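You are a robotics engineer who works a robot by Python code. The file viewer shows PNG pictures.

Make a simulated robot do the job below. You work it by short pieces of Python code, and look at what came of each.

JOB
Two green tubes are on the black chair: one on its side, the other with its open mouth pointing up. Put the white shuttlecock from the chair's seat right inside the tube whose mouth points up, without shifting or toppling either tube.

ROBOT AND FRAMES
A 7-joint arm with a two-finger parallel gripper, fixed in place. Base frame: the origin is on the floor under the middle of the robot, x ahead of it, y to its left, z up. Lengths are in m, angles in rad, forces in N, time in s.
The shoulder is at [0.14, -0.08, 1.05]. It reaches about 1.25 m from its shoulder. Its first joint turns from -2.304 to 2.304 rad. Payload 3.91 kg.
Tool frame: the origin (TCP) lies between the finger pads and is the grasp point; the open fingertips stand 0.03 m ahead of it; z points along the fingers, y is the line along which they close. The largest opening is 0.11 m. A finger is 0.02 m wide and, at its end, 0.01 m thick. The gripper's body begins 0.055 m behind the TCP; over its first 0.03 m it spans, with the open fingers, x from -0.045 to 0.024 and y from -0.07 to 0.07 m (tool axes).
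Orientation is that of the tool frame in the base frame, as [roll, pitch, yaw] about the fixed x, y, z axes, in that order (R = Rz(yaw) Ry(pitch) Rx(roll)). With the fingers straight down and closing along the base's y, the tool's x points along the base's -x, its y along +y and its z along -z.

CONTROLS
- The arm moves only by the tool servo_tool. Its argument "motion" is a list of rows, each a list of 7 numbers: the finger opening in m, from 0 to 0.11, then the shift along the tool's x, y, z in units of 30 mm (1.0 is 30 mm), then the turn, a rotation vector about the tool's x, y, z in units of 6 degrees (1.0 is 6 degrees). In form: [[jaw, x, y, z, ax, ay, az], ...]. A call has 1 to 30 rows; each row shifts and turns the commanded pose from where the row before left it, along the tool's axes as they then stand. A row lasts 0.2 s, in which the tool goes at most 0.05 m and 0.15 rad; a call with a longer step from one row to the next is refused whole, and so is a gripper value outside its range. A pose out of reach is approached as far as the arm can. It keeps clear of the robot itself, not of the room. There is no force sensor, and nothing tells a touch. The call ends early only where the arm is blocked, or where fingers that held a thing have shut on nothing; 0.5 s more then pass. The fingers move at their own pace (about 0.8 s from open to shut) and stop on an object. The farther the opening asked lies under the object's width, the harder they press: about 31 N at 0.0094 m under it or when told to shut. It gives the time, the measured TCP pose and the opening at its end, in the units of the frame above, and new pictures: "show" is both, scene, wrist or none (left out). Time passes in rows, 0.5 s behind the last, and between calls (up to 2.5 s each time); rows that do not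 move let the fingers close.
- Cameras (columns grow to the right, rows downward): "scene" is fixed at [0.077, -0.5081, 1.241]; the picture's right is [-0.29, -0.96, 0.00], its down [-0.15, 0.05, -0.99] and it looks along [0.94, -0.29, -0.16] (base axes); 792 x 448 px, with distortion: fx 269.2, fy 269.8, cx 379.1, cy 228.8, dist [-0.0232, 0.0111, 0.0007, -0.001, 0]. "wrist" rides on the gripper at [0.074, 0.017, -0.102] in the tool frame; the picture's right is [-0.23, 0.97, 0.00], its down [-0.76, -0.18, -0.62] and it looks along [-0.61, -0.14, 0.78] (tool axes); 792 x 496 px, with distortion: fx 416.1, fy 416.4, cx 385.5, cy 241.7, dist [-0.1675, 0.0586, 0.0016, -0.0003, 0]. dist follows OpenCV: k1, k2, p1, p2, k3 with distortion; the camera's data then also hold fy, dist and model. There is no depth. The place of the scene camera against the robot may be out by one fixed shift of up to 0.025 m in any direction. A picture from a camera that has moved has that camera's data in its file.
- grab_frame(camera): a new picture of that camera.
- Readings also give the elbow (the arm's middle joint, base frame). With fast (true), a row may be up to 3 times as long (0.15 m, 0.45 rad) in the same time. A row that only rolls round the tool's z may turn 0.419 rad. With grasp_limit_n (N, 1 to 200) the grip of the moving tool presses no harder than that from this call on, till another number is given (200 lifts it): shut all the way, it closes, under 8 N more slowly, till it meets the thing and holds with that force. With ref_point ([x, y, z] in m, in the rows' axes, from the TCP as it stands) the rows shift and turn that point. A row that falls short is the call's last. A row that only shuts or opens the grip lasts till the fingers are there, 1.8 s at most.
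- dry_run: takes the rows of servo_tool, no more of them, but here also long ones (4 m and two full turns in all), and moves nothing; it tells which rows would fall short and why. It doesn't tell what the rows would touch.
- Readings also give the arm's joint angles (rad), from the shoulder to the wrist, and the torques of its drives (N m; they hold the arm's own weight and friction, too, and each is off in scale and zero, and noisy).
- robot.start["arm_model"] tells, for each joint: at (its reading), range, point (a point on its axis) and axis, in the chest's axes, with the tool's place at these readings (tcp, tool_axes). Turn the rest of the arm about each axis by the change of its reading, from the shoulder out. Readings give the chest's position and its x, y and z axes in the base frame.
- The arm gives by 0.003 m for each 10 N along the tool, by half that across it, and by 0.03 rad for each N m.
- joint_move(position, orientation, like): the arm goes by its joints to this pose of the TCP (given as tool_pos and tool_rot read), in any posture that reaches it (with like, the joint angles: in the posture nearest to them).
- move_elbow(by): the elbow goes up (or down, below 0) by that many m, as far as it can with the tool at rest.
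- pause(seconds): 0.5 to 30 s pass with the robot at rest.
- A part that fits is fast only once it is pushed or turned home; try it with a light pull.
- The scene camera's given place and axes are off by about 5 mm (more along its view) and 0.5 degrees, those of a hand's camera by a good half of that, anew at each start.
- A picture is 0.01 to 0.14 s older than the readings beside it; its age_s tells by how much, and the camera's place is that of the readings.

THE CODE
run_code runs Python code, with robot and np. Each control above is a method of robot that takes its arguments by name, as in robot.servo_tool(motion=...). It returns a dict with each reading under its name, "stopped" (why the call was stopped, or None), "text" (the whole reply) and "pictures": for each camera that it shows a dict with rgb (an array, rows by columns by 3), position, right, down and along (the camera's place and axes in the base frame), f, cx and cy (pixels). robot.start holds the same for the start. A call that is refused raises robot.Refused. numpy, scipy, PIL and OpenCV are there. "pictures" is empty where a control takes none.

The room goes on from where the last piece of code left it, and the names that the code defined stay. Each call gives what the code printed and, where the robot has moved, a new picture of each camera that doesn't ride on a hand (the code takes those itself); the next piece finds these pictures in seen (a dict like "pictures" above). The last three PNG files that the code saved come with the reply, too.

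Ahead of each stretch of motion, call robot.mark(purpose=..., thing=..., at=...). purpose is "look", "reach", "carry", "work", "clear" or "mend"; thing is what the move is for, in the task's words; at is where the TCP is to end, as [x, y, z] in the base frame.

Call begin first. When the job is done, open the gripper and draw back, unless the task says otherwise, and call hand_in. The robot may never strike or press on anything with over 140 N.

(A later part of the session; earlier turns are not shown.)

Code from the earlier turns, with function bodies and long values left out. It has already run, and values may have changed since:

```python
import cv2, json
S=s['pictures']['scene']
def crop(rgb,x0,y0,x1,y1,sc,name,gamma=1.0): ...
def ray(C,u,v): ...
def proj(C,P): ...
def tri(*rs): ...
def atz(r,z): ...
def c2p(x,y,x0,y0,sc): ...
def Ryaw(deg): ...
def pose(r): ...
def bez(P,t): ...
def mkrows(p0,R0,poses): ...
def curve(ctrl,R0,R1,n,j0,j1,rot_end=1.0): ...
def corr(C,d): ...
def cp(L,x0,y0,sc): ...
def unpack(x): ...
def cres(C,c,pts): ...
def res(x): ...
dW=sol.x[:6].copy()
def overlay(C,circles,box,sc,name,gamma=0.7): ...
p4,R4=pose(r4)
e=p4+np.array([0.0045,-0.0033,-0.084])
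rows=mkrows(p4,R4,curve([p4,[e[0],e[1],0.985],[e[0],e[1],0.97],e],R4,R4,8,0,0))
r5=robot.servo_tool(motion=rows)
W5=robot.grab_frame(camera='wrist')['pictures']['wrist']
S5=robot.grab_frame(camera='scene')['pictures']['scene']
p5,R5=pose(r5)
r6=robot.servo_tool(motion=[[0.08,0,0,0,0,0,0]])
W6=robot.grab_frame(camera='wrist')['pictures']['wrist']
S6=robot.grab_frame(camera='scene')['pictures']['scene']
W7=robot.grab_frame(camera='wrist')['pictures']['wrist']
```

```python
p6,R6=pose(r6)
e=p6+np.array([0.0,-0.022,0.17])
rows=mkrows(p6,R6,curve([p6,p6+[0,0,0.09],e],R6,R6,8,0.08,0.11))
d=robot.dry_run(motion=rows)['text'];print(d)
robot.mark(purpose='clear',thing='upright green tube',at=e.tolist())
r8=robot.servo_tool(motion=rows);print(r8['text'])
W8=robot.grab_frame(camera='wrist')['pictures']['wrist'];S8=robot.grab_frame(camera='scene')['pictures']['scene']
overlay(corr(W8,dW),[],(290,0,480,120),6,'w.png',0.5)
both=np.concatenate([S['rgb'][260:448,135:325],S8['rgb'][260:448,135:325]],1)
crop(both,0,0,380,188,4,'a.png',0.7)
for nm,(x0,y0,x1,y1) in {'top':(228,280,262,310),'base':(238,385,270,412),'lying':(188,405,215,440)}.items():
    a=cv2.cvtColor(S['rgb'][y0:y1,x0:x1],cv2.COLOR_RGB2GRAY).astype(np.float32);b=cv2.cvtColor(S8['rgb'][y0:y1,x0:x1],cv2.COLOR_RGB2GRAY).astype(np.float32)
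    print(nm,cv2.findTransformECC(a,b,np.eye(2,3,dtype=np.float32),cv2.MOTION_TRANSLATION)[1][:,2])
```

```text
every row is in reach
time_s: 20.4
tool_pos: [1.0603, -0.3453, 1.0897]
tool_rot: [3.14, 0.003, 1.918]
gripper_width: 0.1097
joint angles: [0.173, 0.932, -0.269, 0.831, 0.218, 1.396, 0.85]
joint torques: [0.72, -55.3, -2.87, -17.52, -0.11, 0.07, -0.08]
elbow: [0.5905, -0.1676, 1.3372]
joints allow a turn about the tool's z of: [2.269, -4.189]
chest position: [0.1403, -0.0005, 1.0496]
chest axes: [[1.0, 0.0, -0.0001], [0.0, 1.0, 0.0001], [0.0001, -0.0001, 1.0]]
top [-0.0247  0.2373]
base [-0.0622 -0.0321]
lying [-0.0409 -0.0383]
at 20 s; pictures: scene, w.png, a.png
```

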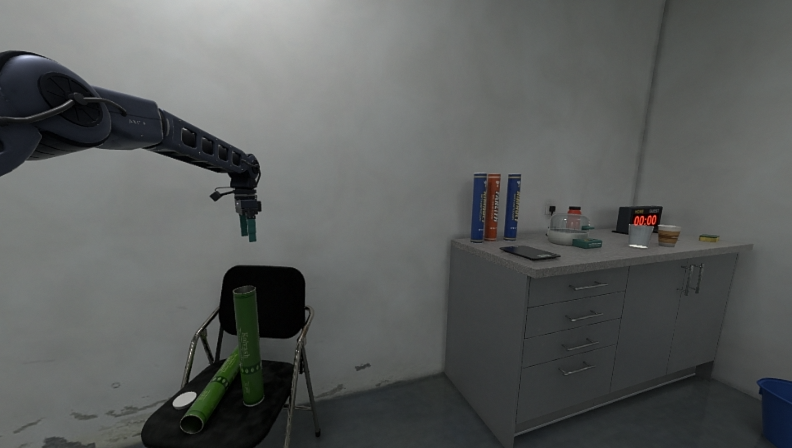

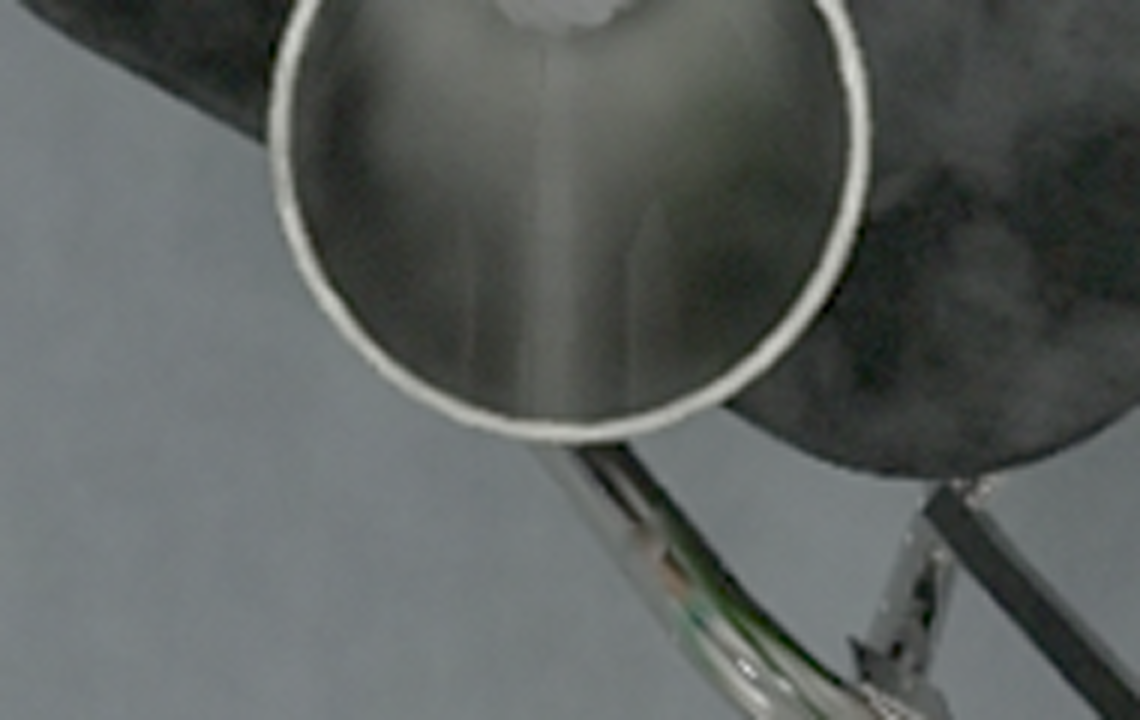

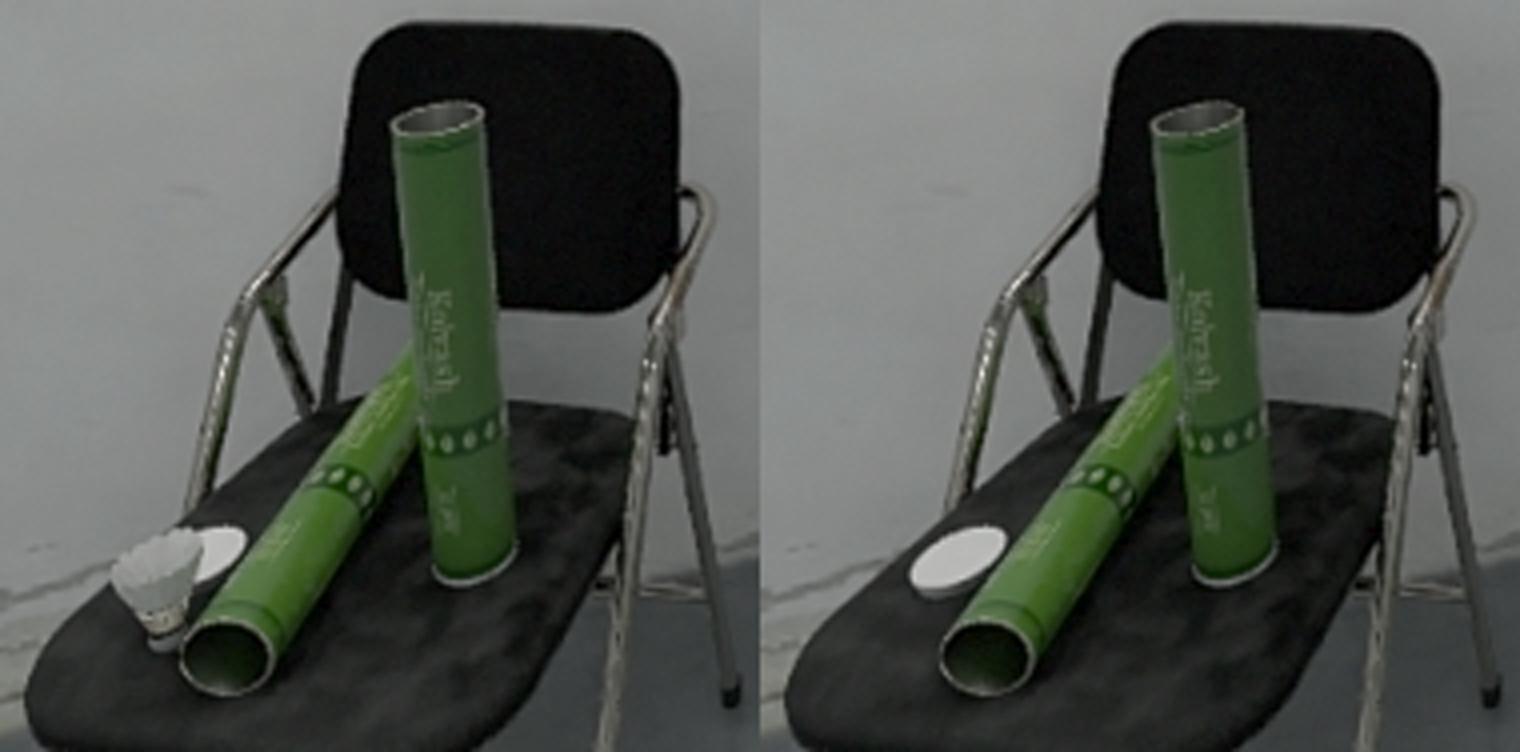

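Request:
hand_in()

```text
Handed in.
```

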